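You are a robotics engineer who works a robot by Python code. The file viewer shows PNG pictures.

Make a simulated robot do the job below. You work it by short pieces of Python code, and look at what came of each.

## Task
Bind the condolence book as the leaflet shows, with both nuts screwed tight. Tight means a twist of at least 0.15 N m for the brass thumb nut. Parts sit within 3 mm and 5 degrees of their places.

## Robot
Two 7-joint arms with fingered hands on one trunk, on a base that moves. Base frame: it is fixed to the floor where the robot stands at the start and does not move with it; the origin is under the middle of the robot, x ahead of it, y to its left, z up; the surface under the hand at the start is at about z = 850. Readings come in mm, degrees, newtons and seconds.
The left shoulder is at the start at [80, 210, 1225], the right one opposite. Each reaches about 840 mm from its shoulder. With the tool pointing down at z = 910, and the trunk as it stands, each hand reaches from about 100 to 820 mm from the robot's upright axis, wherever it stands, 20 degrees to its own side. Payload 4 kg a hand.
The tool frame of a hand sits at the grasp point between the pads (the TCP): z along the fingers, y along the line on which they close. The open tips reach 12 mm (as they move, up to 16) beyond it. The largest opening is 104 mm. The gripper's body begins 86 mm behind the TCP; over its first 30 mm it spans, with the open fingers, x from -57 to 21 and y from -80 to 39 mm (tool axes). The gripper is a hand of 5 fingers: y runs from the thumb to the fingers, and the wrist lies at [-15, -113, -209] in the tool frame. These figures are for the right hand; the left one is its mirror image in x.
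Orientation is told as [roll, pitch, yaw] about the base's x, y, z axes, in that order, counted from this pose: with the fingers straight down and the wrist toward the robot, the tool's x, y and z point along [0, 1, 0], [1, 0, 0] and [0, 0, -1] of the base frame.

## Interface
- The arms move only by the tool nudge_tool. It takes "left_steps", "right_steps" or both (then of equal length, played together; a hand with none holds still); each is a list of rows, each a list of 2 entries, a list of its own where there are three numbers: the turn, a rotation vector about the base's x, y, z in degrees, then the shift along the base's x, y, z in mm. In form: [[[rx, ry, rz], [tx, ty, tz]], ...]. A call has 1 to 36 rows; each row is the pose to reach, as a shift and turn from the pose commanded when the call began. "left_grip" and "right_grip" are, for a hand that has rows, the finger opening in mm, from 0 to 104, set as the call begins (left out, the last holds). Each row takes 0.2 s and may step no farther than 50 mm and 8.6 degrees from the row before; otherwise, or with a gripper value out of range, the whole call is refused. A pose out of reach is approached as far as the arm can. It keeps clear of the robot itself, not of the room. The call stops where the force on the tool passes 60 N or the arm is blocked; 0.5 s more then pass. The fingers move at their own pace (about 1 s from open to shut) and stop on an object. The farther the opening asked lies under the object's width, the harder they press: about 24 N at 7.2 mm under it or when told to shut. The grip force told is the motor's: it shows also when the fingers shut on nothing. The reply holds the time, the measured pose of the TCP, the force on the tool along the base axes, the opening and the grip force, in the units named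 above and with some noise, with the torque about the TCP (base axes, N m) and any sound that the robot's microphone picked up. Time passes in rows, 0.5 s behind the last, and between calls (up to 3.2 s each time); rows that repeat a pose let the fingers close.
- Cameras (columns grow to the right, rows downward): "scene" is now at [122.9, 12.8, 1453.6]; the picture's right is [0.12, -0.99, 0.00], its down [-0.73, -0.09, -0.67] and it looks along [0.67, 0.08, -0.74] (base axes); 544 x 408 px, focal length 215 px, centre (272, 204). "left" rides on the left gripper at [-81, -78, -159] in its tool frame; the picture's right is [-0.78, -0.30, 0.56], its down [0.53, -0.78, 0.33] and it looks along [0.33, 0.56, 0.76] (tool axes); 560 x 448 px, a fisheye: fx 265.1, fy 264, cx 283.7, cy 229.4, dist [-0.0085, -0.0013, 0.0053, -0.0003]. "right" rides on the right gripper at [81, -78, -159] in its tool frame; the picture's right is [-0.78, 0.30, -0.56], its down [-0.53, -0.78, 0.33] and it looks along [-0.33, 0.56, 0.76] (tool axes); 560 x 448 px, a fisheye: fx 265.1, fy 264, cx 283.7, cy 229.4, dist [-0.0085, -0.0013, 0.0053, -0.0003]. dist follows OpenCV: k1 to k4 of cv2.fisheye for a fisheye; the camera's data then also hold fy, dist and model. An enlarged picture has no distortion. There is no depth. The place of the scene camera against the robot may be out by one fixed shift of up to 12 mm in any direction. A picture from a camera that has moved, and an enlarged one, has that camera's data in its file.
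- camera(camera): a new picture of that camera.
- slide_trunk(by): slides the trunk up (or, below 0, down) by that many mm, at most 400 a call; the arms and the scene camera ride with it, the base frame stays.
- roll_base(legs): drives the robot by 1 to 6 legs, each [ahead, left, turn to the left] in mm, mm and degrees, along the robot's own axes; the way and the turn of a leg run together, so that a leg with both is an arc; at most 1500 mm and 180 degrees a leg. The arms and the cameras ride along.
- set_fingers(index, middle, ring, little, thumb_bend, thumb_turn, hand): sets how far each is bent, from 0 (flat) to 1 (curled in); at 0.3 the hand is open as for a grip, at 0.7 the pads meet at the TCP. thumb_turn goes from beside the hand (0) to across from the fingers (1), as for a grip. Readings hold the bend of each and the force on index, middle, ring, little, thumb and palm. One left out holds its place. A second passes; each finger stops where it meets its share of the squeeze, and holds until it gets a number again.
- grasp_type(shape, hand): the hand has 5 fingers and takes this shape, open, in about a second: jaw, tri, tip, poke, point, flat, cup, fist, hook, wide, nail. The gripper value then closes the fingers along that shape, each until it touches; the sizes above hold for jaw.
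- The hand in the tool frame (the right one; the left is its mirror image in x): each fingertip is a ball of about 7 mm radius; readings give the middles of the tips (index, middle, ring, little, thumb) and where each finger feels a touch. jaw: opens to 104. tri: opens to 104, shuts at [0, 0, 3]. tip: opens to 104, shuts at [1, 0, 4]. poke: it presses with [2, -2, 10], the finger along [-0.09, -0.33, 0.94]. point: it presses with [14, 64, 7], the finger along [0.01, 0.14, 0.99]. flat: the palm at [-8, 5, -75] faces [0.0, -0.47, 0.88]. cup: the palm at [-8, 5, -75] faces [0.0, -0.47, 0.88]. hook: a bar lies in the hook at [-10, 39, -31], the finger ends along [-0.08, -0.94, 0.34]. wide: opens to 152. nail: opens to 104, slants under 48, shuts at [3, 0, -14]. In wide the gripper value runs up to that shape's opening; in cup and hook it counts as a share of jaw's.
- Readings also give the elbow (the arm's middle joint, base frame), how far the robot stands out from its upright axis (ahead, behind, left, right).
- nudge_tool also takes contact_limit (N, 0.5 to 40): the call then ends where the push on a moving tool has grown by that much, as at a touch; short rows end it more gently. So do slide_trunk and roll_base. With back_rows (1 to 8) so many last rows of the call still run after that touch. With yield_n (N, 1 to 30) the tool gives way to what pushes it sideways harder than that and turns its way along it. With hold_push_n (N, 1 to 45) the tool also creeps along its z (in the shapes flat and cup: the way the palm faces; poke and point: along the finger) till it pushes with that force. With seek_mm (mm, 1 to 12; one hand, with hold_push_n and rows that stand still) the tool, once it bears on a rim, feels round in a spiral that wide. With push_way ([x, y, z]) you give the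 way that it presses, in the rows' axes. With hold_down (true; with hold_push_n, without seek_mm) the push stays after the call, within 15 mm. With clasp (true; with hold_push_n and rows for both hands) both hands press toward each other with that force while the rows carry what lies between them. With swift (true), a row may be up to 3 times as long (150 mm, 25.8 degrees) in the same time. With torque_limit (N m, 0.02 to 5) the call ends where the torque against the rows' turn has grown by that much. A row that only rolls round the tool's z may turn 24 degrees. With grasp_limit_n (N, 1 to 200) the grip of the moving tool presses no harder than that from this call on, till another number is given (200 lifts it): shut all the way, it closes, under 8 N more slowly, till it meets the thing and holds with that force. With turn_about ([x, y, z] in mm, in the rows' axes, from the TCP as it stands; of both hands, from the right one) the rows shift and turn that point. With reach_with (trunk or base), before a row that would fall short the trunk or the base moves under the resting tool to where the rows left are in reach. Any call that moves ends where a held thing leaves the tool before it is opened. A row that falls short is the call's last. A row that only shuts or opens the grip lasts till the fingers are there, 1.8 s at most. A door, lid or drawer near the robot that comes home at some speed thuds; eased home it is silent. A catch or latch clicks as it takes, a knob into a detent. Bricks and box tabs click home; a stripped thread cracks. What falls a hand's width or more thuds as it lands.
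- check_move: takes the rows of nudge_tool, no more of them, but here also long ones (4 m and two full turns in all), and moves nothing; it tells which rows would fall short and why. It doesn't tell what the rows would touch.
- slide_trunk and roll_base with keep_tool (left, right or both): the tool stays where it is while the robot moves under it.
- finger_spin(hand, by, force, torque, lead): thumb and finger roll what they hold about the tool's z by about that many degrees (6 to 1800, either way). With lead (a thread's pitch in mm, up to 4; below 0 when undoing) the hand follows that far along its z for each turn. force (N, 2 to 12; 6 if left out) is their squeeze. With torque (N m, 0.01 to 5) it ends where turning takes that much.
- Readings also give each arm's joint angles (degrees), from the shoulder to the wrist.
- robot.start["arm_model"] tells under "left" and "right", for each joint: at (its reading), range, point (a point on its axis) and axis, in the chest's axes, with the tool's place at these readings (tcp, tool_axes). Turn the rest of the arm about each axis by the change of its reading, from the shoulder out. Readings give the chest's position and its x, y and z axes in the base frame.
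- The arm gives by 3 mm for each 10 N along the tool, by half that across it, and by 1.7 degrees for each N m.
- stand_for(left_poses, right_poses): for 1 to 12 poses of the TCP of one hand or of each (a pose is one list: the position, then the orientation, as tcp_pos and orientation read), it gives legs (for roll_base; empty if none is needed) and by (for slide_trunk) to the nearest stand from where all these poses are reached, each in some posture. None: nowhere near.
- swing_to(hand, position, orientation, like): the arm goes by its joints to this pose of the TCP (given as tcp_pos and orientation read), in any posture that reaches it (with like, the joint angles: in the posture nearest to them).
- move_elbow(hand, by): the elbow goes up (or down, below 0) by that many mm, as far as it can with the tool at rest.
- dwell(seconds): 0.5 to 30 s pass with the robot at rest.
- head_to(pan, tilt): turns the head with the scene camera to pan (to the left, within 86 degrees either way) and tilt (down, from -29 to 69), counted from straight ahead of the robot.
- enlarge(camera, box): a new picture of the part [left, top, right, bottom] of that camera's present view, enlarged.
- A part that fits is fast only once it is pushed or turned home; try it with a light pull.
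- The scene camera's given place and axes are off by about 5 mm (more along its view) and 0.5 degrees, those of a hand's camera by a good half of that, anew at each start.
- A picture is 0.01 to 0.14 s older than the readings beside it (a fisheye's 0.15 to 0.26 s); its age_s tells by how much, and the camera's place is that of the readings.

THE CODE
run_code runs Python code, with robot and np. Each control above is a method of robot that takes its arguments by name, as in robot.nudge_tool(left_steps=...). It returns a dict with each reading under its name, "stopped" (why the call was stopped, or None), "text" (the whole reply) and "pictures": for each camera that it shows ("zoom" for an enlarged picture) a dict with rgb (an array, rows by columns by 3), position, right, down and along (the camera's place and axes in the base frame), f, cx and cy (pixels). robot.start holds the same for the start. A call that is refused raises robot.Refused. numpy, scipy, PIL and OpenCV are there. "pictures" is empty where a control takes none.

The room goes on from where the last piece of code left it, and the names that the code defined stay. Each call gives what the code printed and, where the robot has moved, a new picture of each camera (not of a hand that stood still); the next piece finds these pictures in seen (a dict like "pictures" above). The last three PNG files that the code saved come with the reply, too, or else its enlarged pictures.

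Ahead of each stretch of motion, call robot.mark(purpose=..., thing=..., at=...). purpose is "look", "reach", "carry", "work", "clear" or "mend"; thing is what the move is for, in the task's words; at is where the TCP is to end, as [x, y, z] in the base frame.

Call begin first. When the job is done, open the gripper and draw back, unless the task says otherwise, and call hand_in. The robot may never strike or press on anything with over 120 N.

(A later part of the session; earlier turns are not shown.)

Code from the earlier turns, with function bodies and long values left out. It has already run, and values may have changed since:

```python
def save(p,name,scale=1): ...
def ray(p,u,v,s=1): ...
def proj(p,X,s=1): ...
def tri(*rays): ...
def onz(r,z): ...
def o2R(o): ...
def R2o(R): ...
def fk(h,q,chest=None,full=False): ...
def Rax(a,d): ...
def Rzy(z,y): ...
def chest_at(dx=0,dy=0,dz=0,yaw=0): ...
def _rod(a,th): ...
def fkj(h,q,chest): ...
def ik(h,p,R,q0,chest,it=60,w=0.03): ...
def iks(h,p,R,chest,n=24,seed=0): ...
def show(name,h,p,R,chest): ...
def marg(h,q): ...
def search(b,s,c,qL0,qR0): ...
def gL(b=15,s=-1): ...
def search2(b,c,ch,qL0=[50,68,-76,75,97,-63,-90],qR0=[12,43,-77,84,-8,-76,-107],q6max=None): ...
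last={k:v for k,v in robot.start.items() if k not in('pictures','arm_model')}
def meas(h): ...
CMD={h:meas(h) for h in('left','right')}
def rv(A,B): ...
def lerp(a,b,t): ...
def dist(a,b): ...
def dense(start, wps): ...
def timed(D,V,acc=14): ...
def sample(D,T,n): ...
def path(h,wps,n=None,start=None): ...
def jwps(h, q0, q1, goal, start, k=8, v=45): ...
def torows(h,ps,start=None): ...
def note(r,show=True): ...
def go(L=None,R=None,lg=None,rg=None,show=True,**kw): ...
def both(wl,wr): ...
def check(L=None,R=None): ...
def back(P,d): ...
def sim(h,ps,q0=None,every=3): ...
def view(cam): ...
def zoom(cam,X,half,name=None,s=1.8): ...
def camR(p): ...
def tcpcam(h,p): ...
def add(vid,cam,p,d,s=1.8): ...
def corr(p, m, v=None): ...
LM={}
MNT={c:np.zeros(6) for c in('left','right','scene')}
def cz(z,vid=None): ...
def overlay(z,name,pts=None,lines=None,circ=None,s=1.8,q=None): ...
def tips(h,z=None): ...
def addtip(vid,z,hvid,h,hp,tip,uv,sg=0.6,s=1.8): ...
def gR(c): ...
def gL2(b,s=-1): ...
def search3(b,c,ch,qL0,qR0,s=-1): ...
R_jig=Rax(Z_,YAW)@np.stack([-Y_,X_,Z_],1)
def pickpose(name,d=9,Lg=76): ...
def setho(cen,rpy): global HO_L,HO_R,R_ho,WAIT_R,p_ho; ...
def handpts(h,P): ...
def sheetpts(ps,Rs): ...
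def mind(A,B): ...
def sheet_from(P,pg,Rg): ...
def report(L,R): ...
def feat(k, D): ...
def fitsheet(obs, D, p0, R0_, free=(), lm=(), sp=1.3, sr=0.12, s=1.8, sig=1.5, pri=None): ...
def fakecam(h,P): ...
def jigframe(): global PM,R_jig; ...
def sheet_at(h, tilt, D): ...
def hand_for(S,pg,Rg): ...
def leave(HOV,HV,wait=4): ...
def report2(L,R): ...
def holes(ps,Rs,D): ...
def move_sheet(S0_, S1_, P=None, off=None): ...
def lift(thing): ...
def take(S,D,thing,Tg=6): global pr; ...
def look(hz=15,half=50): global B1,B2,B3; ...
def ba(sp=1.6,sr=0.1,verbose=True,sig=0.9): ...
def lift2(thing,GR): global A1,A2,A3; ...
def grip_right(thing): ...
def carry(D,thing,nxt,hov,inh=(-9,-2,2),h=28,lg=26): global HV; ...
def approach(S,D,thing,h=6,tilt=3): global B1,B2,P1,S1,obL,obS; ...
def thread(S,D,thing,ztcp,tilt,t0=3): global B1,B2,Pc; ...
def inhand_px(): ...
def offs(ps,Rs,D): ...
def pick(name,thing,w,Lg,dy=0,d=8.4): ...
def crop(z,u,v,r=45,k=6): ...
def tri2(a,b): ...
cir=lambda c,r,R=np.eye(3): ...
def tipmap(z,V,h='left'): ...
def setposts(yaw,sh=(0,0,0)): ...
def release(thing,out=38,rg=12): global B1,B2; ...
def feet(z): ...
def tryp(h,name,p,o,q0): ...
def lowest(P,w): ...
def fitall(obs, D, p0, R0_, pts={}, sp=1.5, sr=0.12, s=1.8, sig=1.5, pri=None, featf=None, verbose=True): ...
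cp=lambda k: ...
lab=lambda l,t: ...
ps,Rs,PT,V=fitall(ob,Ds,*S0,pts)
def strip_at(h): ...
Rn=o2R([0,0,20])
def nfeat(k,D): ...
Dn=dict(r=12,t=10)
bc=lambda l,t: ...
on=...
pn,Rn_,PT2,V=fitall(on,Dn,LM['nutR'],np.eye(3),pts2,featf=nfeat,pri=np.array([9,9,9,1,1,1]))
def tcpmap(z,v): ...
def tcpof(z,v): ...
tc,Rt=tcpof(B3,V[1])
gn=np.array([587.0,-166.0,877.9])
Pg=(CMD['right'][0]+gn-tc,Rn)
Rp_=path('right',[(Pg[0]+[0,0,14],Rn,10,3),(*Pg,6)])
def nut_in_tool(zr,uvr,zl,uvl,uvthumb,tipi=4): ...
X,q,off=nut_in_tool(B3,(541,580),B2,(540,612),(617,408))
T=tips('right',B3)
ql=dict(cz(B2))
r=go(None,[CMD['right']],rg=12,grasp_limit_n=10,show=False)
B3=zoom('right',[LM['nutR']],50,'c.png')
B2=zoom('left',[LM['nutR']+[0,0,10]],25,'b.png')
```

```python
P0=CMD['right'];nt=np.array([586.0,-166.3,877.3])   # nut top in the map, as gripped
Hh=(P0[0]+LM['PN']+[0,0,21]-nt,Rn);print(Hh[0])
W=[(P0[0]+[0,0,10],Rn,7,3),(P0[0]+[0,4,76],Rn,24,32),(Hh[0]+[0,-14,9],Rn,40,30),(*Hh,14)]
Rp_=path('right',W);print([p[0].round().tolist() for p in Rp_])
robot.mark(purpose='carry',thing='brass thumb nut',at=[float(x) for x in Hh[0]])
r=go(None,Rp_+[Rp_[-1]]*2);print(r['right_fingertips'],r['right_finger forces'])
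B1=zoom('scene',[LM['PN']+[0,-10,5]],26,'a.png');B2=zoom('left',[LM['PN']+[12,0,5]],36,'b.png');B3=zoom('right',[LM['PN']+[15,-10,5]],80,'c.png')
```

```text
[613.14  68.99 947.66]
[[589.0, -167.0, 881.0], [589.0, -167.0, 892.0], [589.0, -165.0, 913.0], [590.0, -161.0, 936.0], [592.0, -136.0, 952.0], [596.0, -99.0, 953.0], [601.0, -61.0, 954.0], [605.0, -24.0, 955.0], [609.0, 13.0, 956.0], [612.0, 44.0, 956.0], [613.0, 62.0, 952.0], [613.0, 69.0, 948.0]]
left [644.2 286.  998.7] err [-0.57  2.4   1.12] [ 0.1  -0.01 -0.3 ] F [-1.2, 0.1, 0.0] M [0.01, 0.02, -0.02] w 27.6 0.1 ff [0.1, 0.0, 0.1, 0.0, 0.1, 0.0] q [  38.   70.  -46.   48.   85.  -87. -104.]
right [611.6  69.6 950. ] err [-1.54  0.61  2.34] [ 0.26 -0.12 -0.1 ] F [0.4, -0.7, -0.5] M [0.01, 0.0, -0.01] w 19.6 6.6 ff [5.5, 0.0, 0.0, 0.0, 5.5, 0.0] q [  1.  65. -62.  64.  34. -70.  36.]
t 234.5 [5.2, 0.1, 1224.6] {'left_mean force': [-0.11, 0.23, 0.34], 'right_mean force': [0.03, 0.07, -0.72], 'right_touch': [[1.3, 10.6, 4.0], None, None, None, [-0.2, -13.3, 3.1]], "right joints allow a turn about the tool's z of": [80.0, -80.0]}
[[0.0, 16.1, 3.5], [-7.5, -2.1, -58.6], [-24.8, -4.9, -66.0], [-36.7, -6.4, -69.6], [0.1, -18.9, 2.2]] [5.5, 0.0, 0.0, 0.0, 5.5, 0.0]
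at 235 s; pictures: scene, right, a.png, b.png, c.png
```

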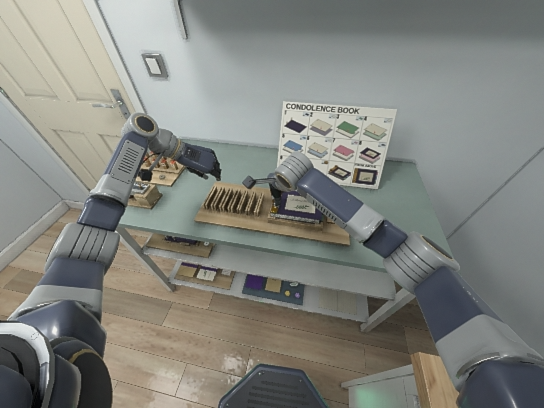

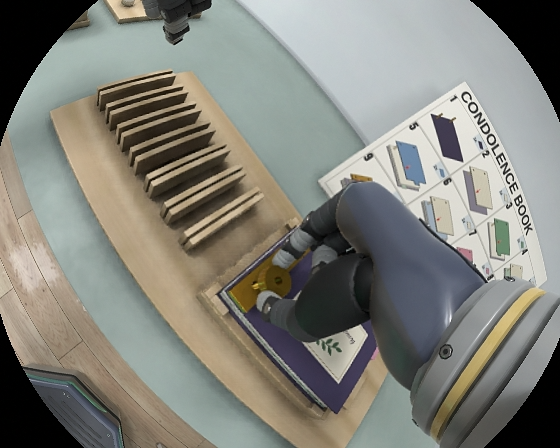

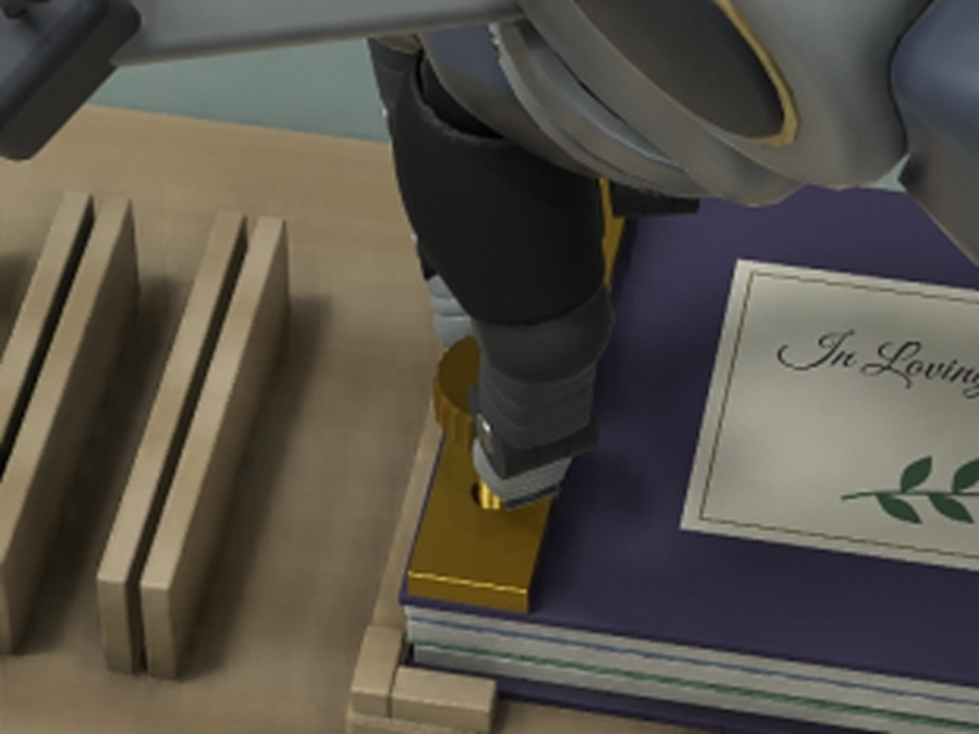

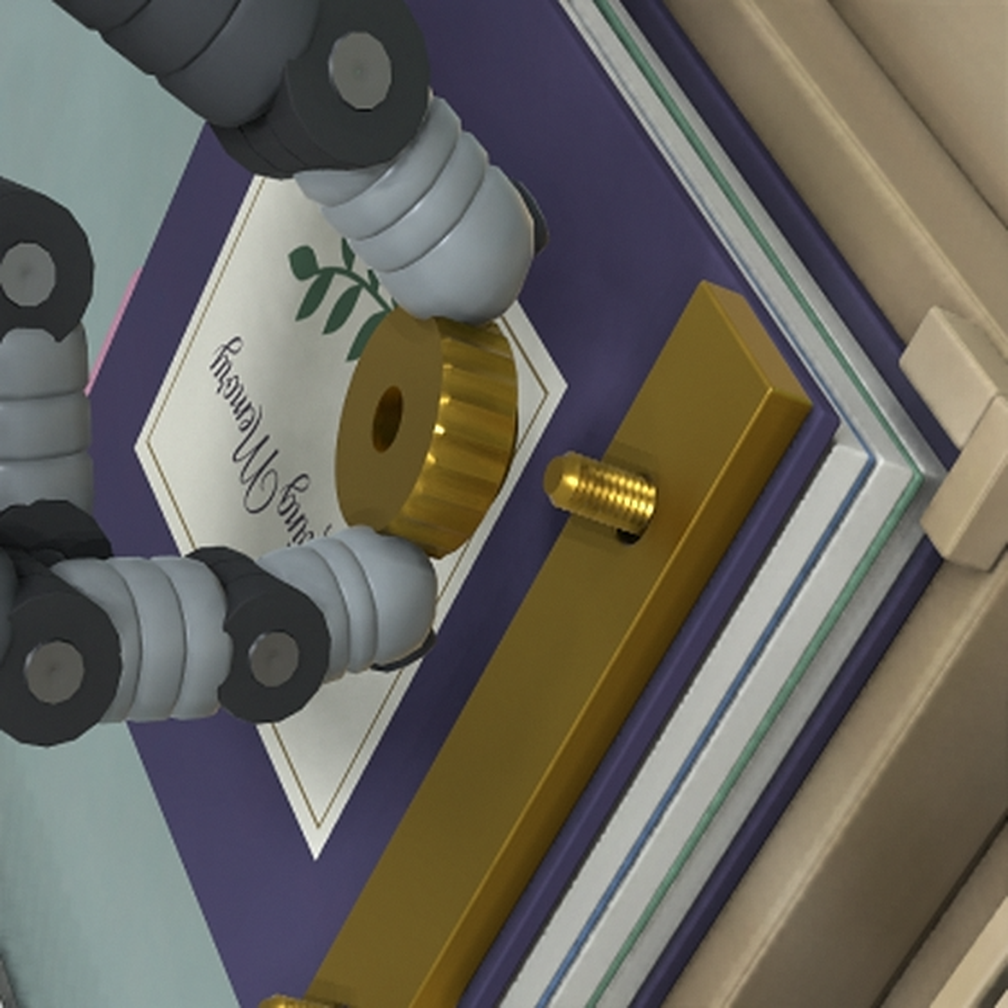

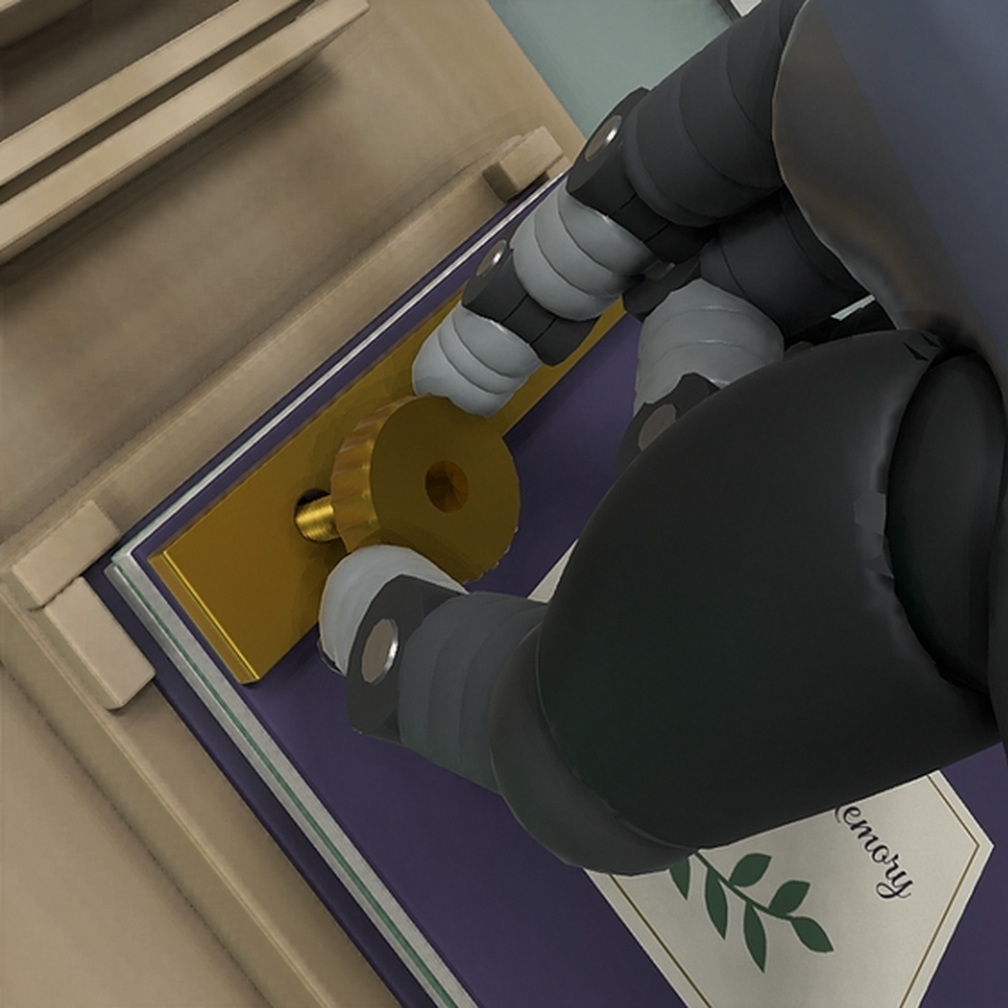

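```python
feet(917.6)
stp=lambda l,t,z:(np.r_[PM[:2],z]+R_jig@[l,t,0],[1,1,.7])
ptsN={'Ssb':stp(-10.85,-58.5,917.6),'Sfb':stp(10.85,-58.5,917.6),'Ssbd':stp(-10.85,-58.5,911.7)}
for k in('Lsb','Lst','Lft','Lfb','Csb','Cst','Cft','Cfb'):ptsN[k]=(PT[k],[.6,.6,.4])
on=[(B1,{'Ssb':(409,571),'Sfb':(529,589),'Lsb':(680,527),'Lst':(738,260),'gN':(491,499)}),
    (B2,{'top':(388,419),'PN':(555,481),'gN':(642,510),'Ssb':(772,389),'Sfb':(706,281),'Ssbd':(813,403),'Lsb':(568,386),'Lst':(316,860),'Lft':(135,447)}),
    (B3,{'top':(447,486),'gN':(312,522),'Ssb':(159,560),'Sfb':(259,681),'Ssbd':(146,557),'Lfb':(993,846)})]
pn,_,PT3,V=fitall(on,Dn,LM['PN']+[0,0,21],np.eye(3),ptsN,featf=nfeat,pri=np.array([9,9,9,1,1,1]));print('nut top - post top (x,y,z)',pn-LM['PN'])
ls=[cir(pn,11.7),cir(pn-[0,0,8.5],12),cir(pn,3),cir(LM['PN'],2.2),cir(LM['gN'],3),np.array([LM['gN'],LM['PN']+[0,0,25]])]
for i,z in enumerate((B1,B2,B3)):overlay(z,'o%d.png'%i,lines=ls,q=corr(z,MNT[z['cam']],V[i]))
```

```text
rms 1.92 [('scene', 'gN', [0.4, -4.8]), ('left', 'PN', [4.5, -1.1]), ('left', 'gN', [-2.5, -2.0]), ('right', 'gN', [4.0, -2.9]), ('right', 'Ssb', [1.6, -3.7]), ('right', 'Sfb', [-0.7, 2.5]), ('right', 'Ssbd', [-1.8, 2.7]), ('right', 'Lfb', [-3.1, 0.8])] sd [0.24 0.38 0.34 1.   1.   1.  ]
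   scene [-0.48 -0.28  0.25 -0.03 -0.02 -0.02]
   left [ 0.54 -5.37 -2.26  0.14  0.06  0.03]
   right [ 3.77 -0.79 -1.33  0.18  0.05 -0.09]
nut top - post top (x,y,z) [ 0.55 -1.84 20.46]
at 235 s; pictures: o0.png, o1.png, o2.png
```

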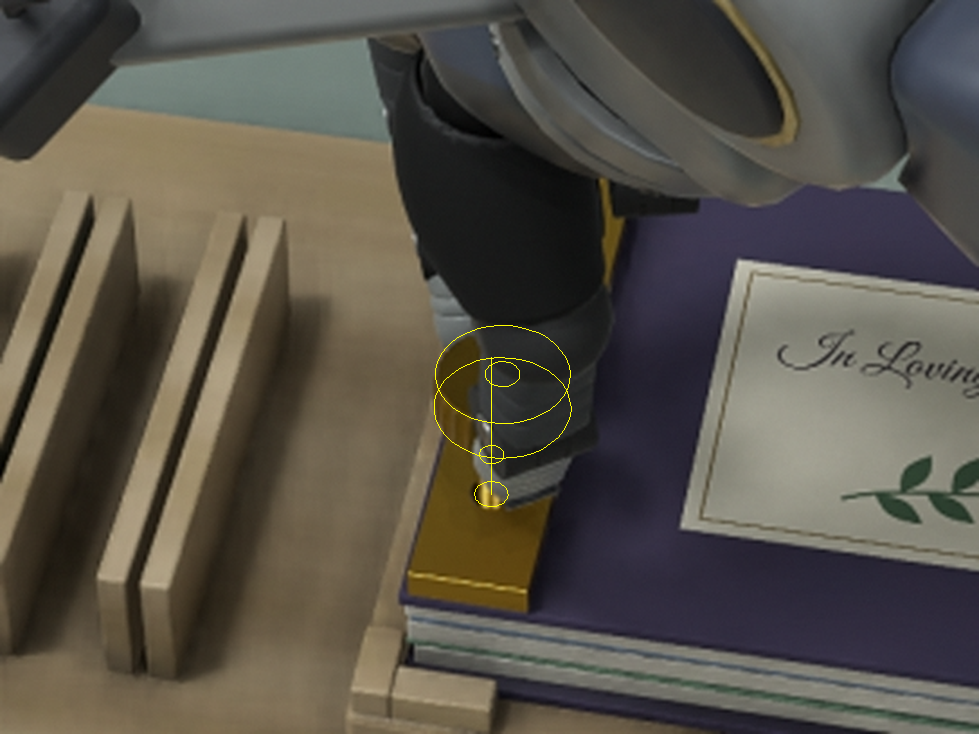

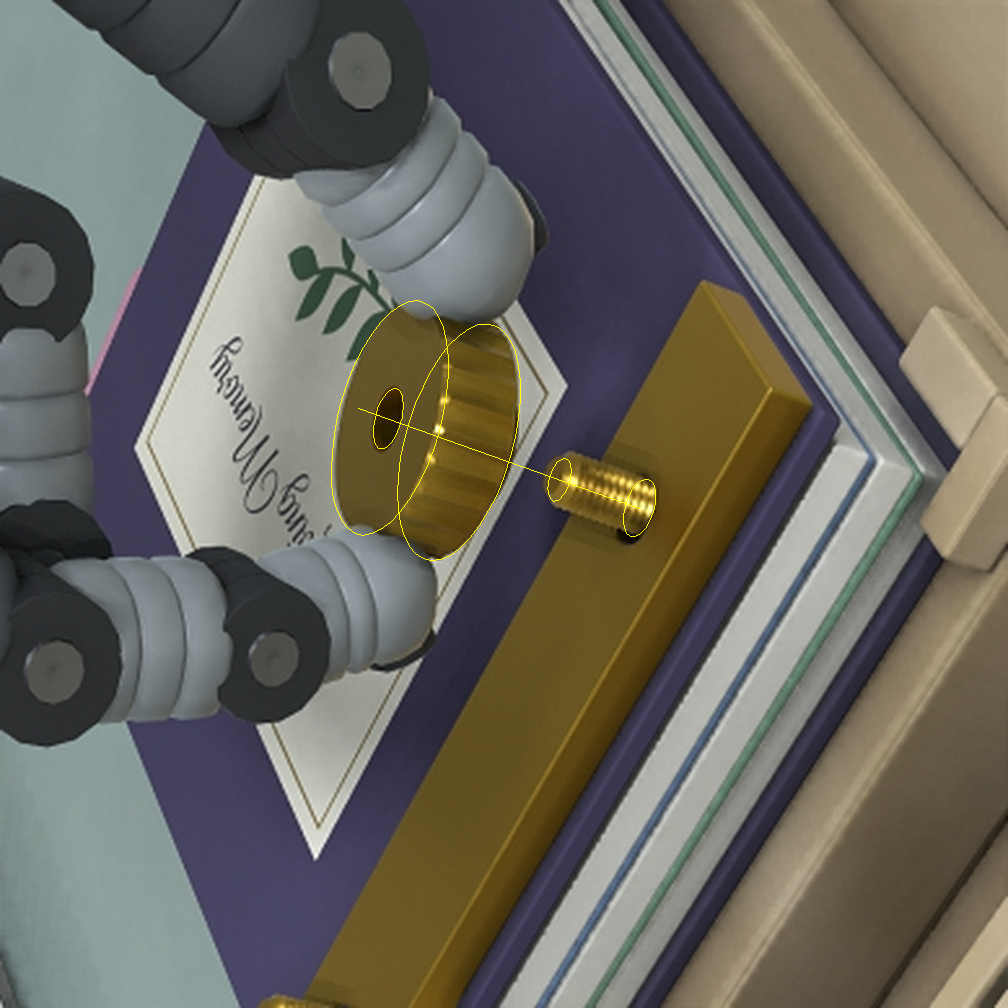

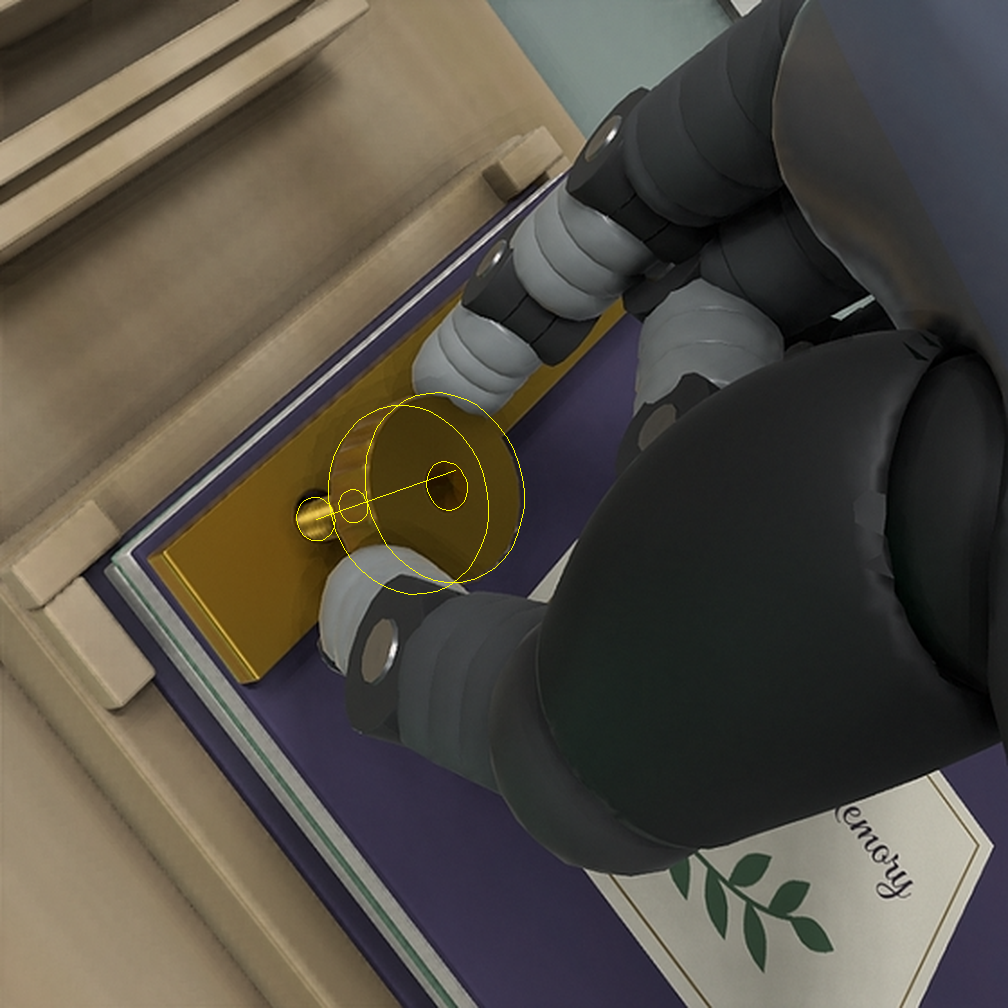

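```python
P0=CMD['right'];Pa=(P0[0]+[-.3,1.85,-4.5],Rn);Pb=(Pa[0]+[0,0,-7],Rn)
robot.mark(purpose='carry',thing='brass thumb nut',at=[float(x) for x in Pa[0]+[0,0,-5]])
rows=[(P0[0]+[-.2,1.2,-2],Rn),Pa]+[(Pa[0]+[0,0,-1.2*k],Rn) for k in range(1,7)]
r=go(None,rows,contact_limit=2.5,show=False);print(r['text'][:120]);print(r['stopped'],r['right_contact_force'],r['right_torque'],r['right_finger forces'],meas('right')[0],r['right_fingertips'],[k for k in r if k not in robot.start])
B1=zoom('scene',[LM['PN']+[0,-10,5]],26,'a.png');B2=zoom('left',[LM['PN']+[12,0,5]],36,'b.png');B3=zoom('right',[LM['PN']+[15,-10,5]],80,'c.png')
```

```text
time: 236.5
left_tcp_pos: [644.3, 286.2, 998.6]
left_orientation: [25.2, -0.2, -94.6]
left_contact_force: [-0.4, -0.4, 0
None [0.3, -0.5, -1.0] [0.0, 0.01, -0.02] [5.6, 0.0, 0.0, 0.1, 5.5, 0.1] [612.6  71.3 937. ] [[0.0, 16.1, 3.5], [-7.5, -2.1, -58.6], [-24.8, -4.9, -66.0], [-36.4, -5.9, -71.0], [0.1, -18.9, 2.2]] ['right_touch', "right joints allow a turn about the tool's z of"]
at 237 s; pictures: scene, right, a.png, b.png, c.png
```

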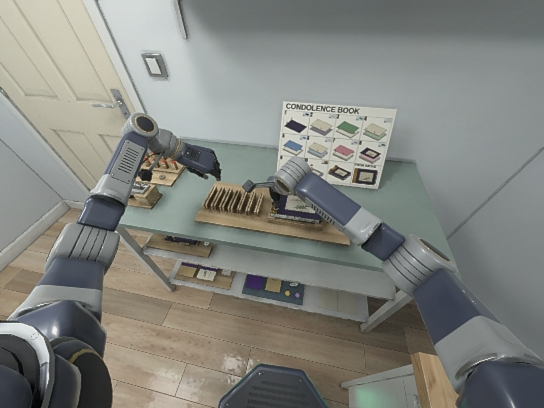

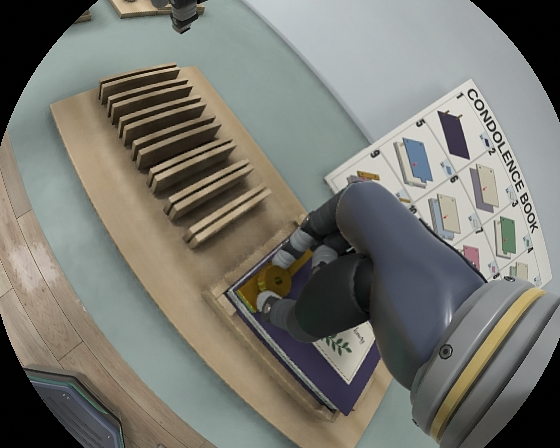

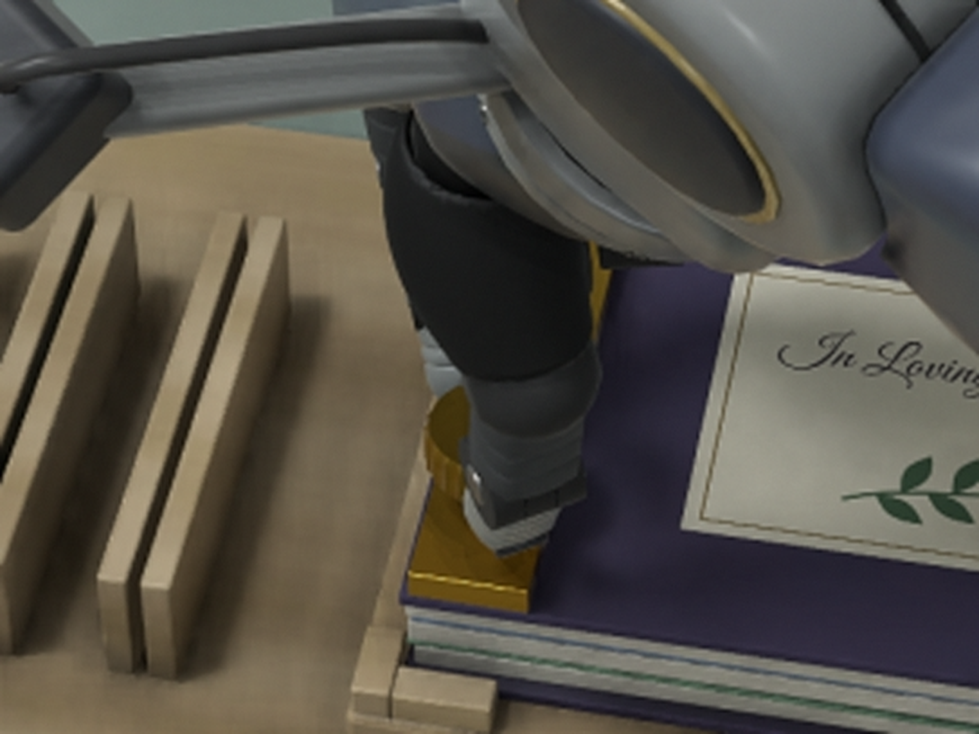

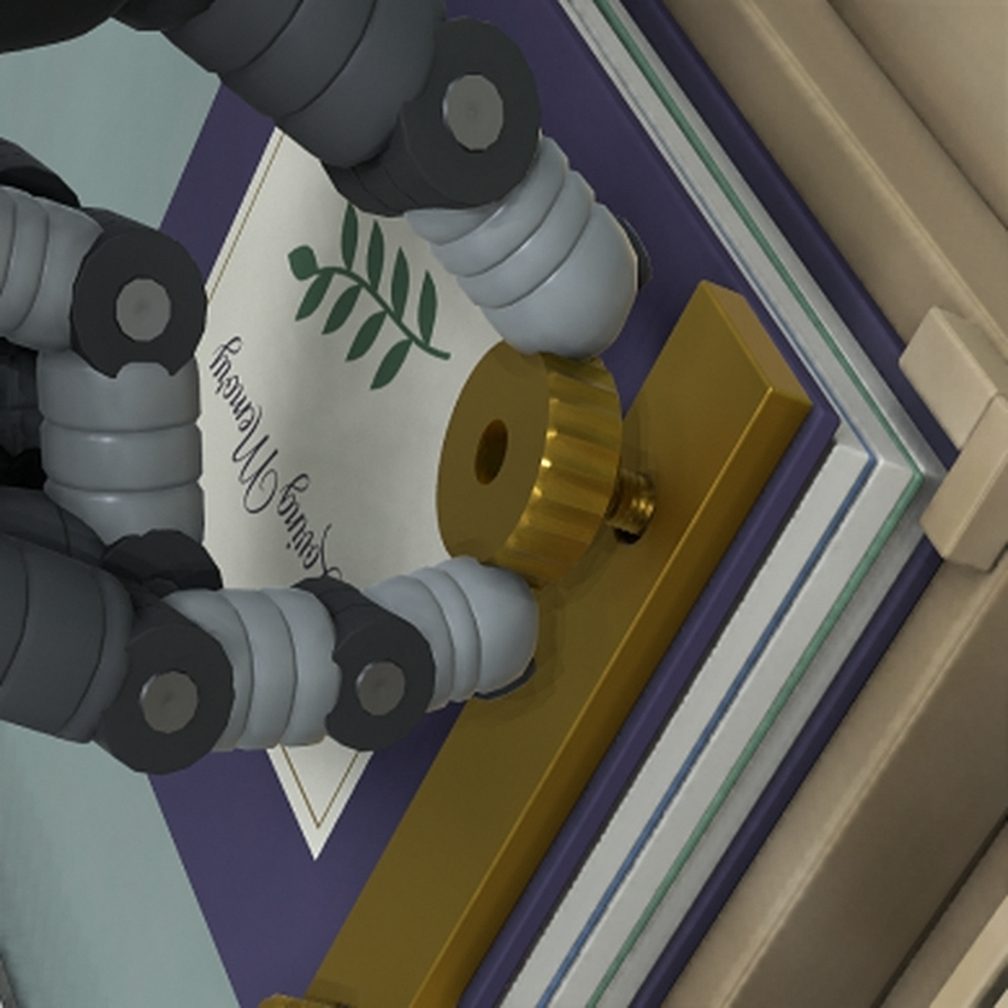

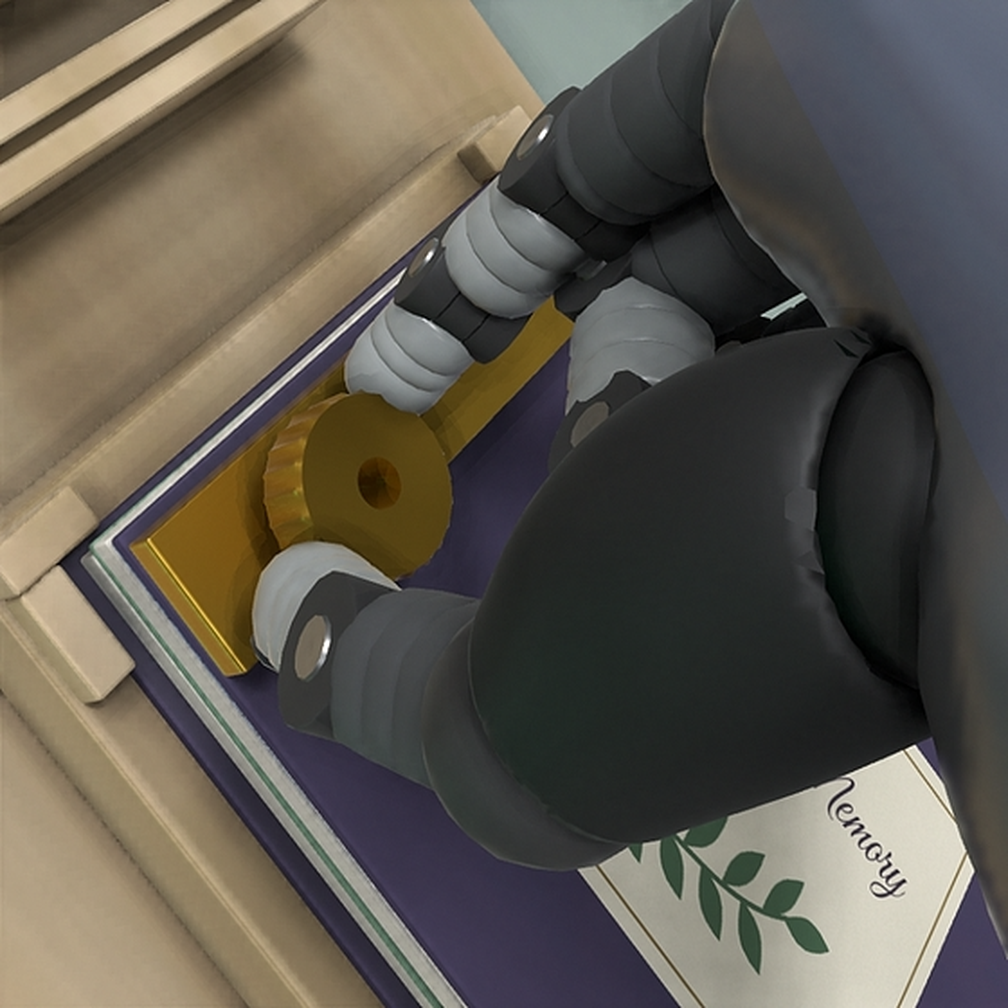

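```python
on2=[on[0],on[1],on[2],
    (B2,{'top':(491,452),'gN':(642,510),'Ssb':(772,389),'Sfb':(706,281),'Ssbd':(813,403),'Lsb':(568,386),'Lst':(316,860)}),
    (B3,{'top':(380,483),'Ssb':(144,542),'Sfb':(245,673),'Ssbd':(129,544)})]
on2[1]=(on[1][0],{k:v for k,v in on[1][1].items() if k!='top'});on2[2]=(on[2][0],{k:v for k,v in on[2][1].items() if k!='top'})
feet(917.0)
for k in('Ssb','Sfb'):ptsN[k]=(np.r_[ptsN[k][0][:2],917.0],[1,1,.7])
pn,_,PT3,V=fitall(on2,Dn,LM['PN']+[0,0,9],np.eye(3),ptsN,featf=nfeat,pri=np.array([9,9,9,1,1,1]));print('nut top - post top (x,y,z)',pn-LM['PN'])
```

```text
rms 1.6 [('scene', 'Ssb', [0.2, 2.6]), ('scene', 'Sfb', [-1.4, 2.7]), ('scene', 'gN', [0.6, -3.9]), ('right', 'gN', [4.3, -3.5]), ('right', 'Ssb', [1.8, -4.3]), ('right', 'Sfb', [-0.7, 3.0]), ('right', 'Lfb', [-3.0, 0.8])] sd [0.24 0.38 0.32 1.   1.   1.  ]
   scene [-1.11 -0.31  0.37 -0.05 -0.04  0.  ]
   left [-0.03 -3.21 -1.52  0.1   0.06 -0.  ]
   right [ 3.45 -0.72 -1.53  0.18  0.04 -0.1 ]
   left [-0.08 -2.64 -1.43  0.04  0.06 -0.02]
   right [ 0.15 -0.09  1.24 -0.01 -0.   -0.  ]
nut top - post top (x,y,z) [-0.25 -0.53  8.42]
at 237 s; pictures: none, as the robot has not moved
```

```python
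P0=CMD['right']
robot.mark(purpose='carry',thing='brass thumb nut',at=[float(x) for x in P0[0]+[0,0,-3]])
r=go(None,[(P0[0]+[.1,.3,-1.0*k],Rn) for k in range(1,7)],contact_limit=2.5,show=False);print(r['stopped'],r['right_contact_force'],r['right_torque'],r['right_finger forces'],meas('right')[0],r['right_fingertips'],[k for k in r if k not in robot.start])
B2=zoom('left',[LM['PN']+[12,0,5]],36,'b.png');B3=zoom('right',[LM['PN']+[15,-10,5]],80,'c.png')
```

```text
stopped in row 5 (right hand): the force on the tool changed by as much as was asked; the commanded pose now lies on the row's line, as far along as the tool got [-0.1, -0.5, 0.5] [0.05, -0.01, 0.01] [7.3, 0.1, 0.0, 0.0, 8.1, 0.0] [611.1  72.7 934. ] [[0.7, 15.2, 3.4], [-7.5, -2.1, -58.6], [-24.8, -4.9, -66.0], [-36.4, -5.9, -71.0], [0.2, -19.2, 3.6]] ['right_touch', "right joints allow a turn about the tool's z of", 'stopped in row 5 (right hand)']
at 238 s; pictures: scene, b.png, c.png
```

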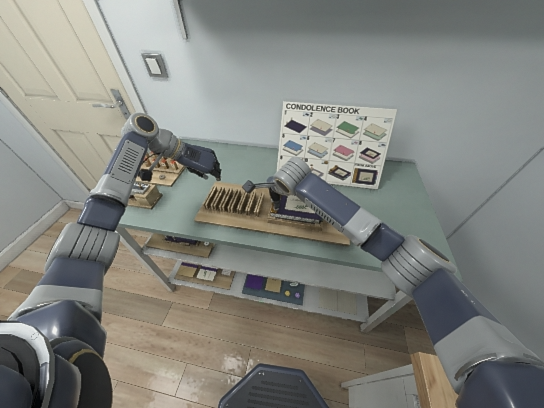

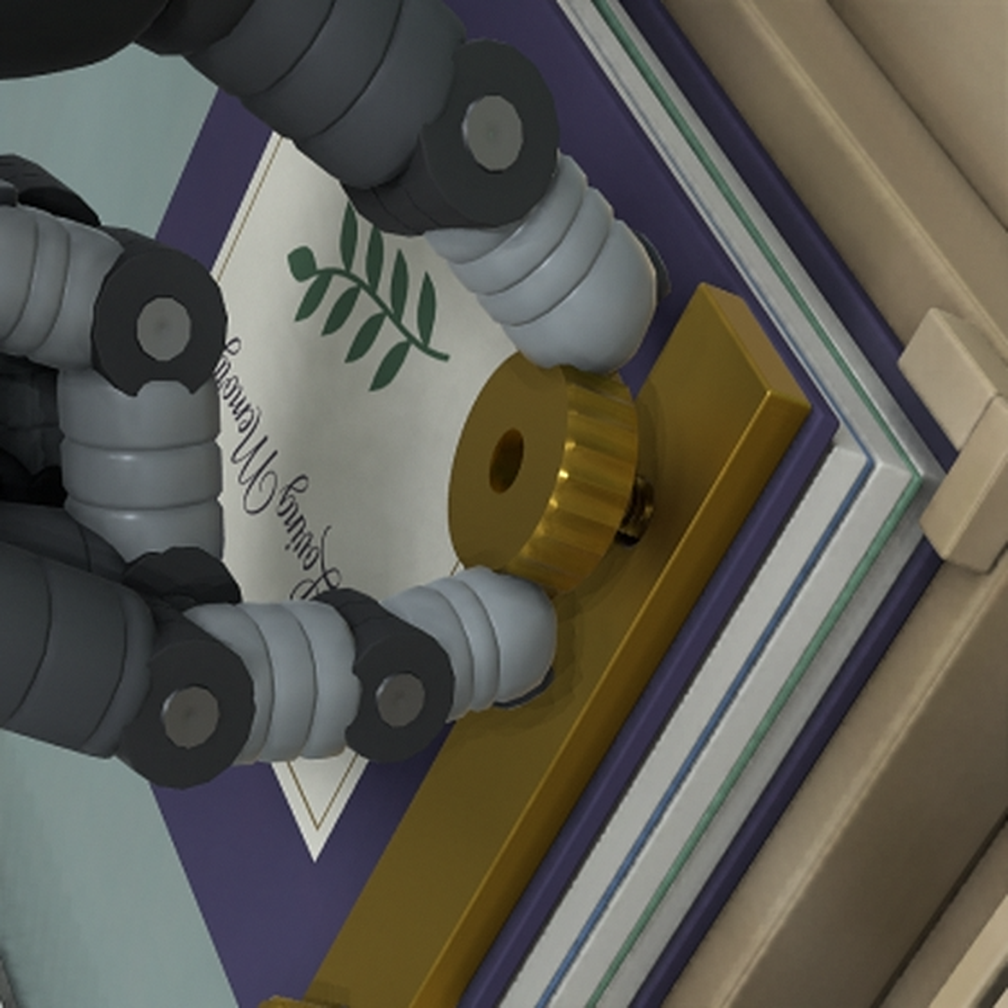

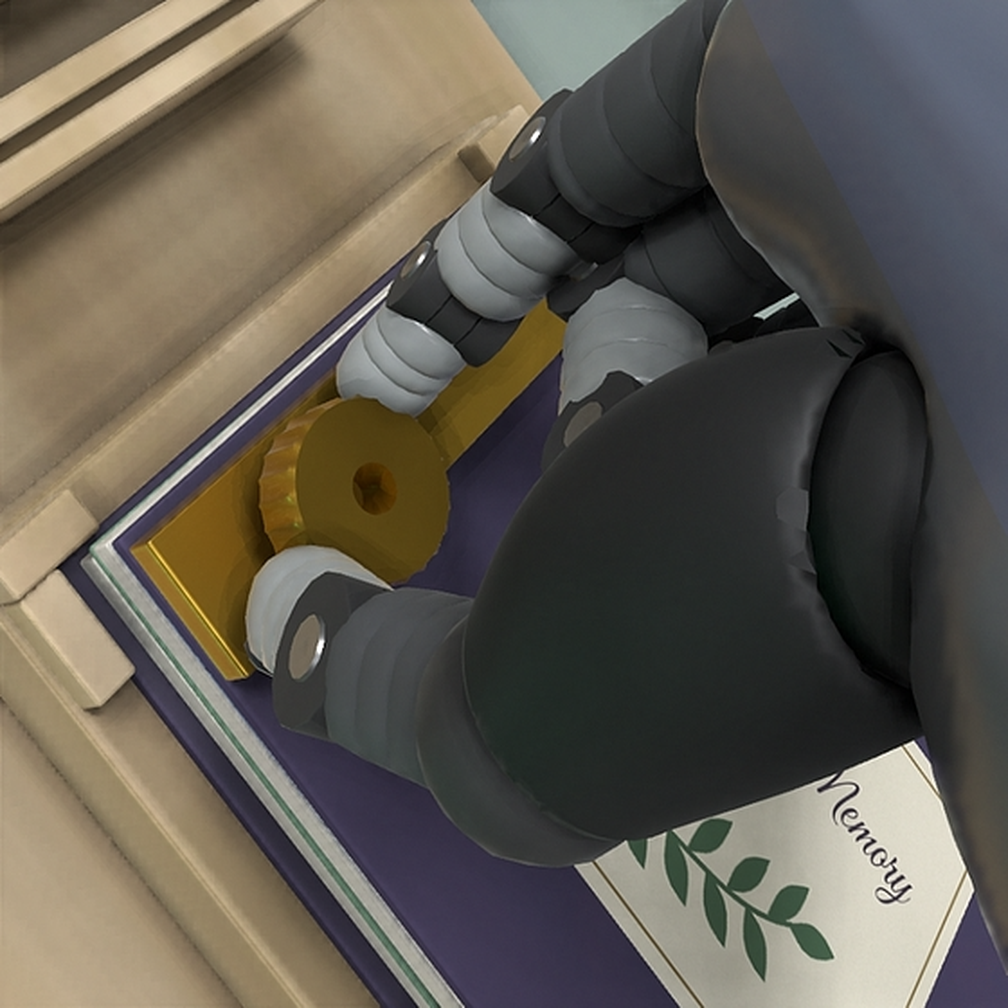

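```python
CMD['right']=(P0[0]+[.1,.3,-3.0],Rn)
robot.mark(purpose='work',thing='brass thumb nut',at=[float(x) for x in CMD['right'][0]+[0,0,-2]])
r=robot.finger_spin(hand='right',by=540,force=6,torque=0.05,lead=1.0);note(r,False)
print('\n'.join(l for l in r['text'].split('\n') if not l.startswith('left')))
B2=zoom('left',[LM['PN']+[12,0,5]],36,'b.png');B3=zoom('right',[LM['PN']+[15,-10,5]],80,'c.png')
```

```text
time: 266.4
right_tcp_pos: [612.7, 71.3, 932.8]
right_orientation: [0.2, -0.2, 19.9]
right_contact_force: [0.5, -0.5, -0.3]
right_torque: [-0.03, 0.02, 0.01]
right_width: 24.3
right_grip_force: 0.0
right_shape: tip
right_bend: [0.6, 0.95, 0.97, 0.99, 0.61, 1.0]
right_finger forces: [0.0, 0.1, 0.1, 0.0, 0.1, 0.1]
right_fingertips: [[5.3, 19.4, 4.6], [-8.3, -3.5, -51.2], [-25.9, -5.4, -58.2], [-37.4, -6.6, -65.9], [-4.6, -21.5, 3.1]]
right_joint angles: [0.2, 63.4, -62.7, 63.4, 32.7, -68.3, 35.9]
right_elbow: [342.3, -230.7, 1081.6]
trunk travel left (down, up): [-600.0, 240.0]
robot x, y, heading: [-5.3, 5.2, -0.1]
stands out: [677.0, 270.0, 466.0, 302.0]
chest position: [5.2, 0.2, 1224.6]
chest axes: [[1.0, 0.0, -0.0034], [0.0, 1.0, -0.0011], [0.0034, 0.0011, 1.0]]
head pan, tilt: [6.9, 47.5]
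fingers rolled: 541.0
strokes: 14
at 266 s; pictures: scene, right, b.png, c.png
```

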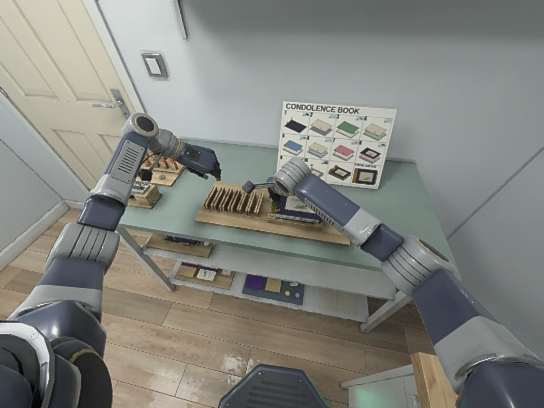

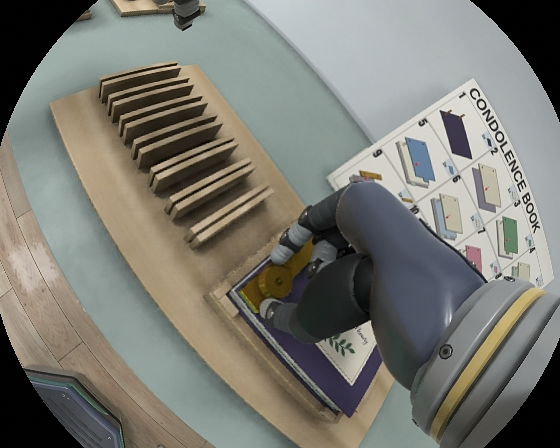

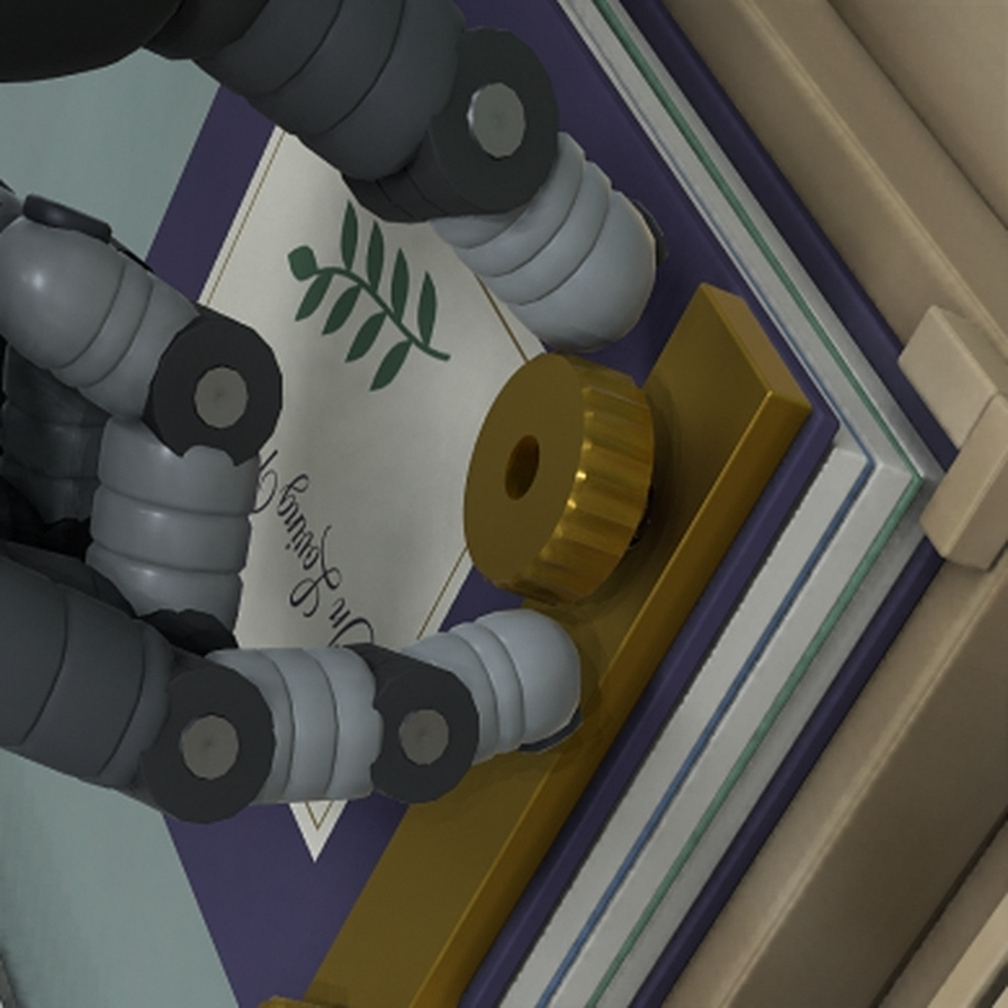

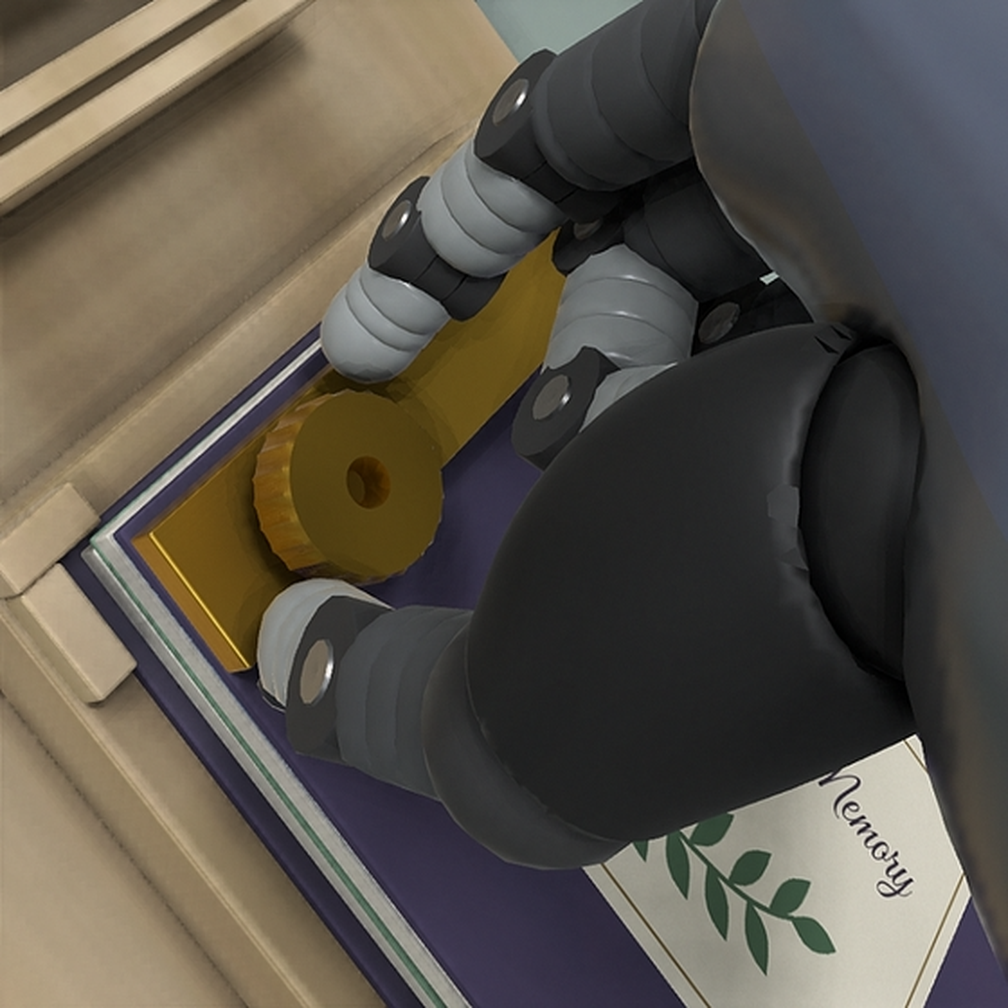

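```python
robot.mark(purpose='work',thing='brass thumb nut',at=[612.7,71.3,929.5])
r=robot.finger_spin(hand='right',by=1200,force=6,torque=0.06,lead=1.05);note(r,False)
print('\n'.join(l for l in r['text'].split('\n') if not l.startswith('left')))
B2=zoom('left',[LM['PN']+[12,0,5]],36,'b.png');B3=zoom('right',[LM['PN']+[15,-10,5]],80,'c.png')
```

```text
time: 294.6
right_tcp_pos: [611.5, 72.0, 930.8]
right_orientation: [0.2, -0.2, 19.9]
right_contact_force: [-0.1, 0.1, 0.3]
right_mean force: [-0.75, 0.45, 0.45]
right_torque: [-0.02, -0.02, -0.01]
right_width: 27.8
right_grip_force: 0.1
right_shape: tip
right_bend: [0.59, 0.95, 0.97, 0.98, 0.59, 1.0]
right_finger forces: [0.0, 0.1, 0.0, 0.0, 0.0, 0.0]
right_fingertips: [[-0.2, 19.9, 3.9], [-8.3, -3.0, -50.4], [-26.0, -6.7, -58.1], [-36.2, -7.3, -64.9], [-1.6, -23.2, 2.8]]
right_joint angles: [0.2, 63.2, -62.7, 63.3, 32.5, -68.1, 36.0]
right_elbow: [344.8, -230.4, 1080.3]
trunk travel left (down, up): [-600.0, 240.0]
robot x, y, heading: [-5.3, 5.2, -0.1]
stands out: [677.0, 270.0, 466.0, 302.0]
chest position: [5.2, 0.2, 1224.6]
chest axes: [[1.0, 0.0001, -0.0034], [-0.0001, 1.0, -0.001], [0.0034, 0.001, 1.0]]
head pan, tilt: [6.9, 47.5]
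fingers rolled: 529.0
strokes: 13
stopped: the twist at the wrist rose to the torque asked for
at 295 s; pictures: scene, right, b.png, c.png
```

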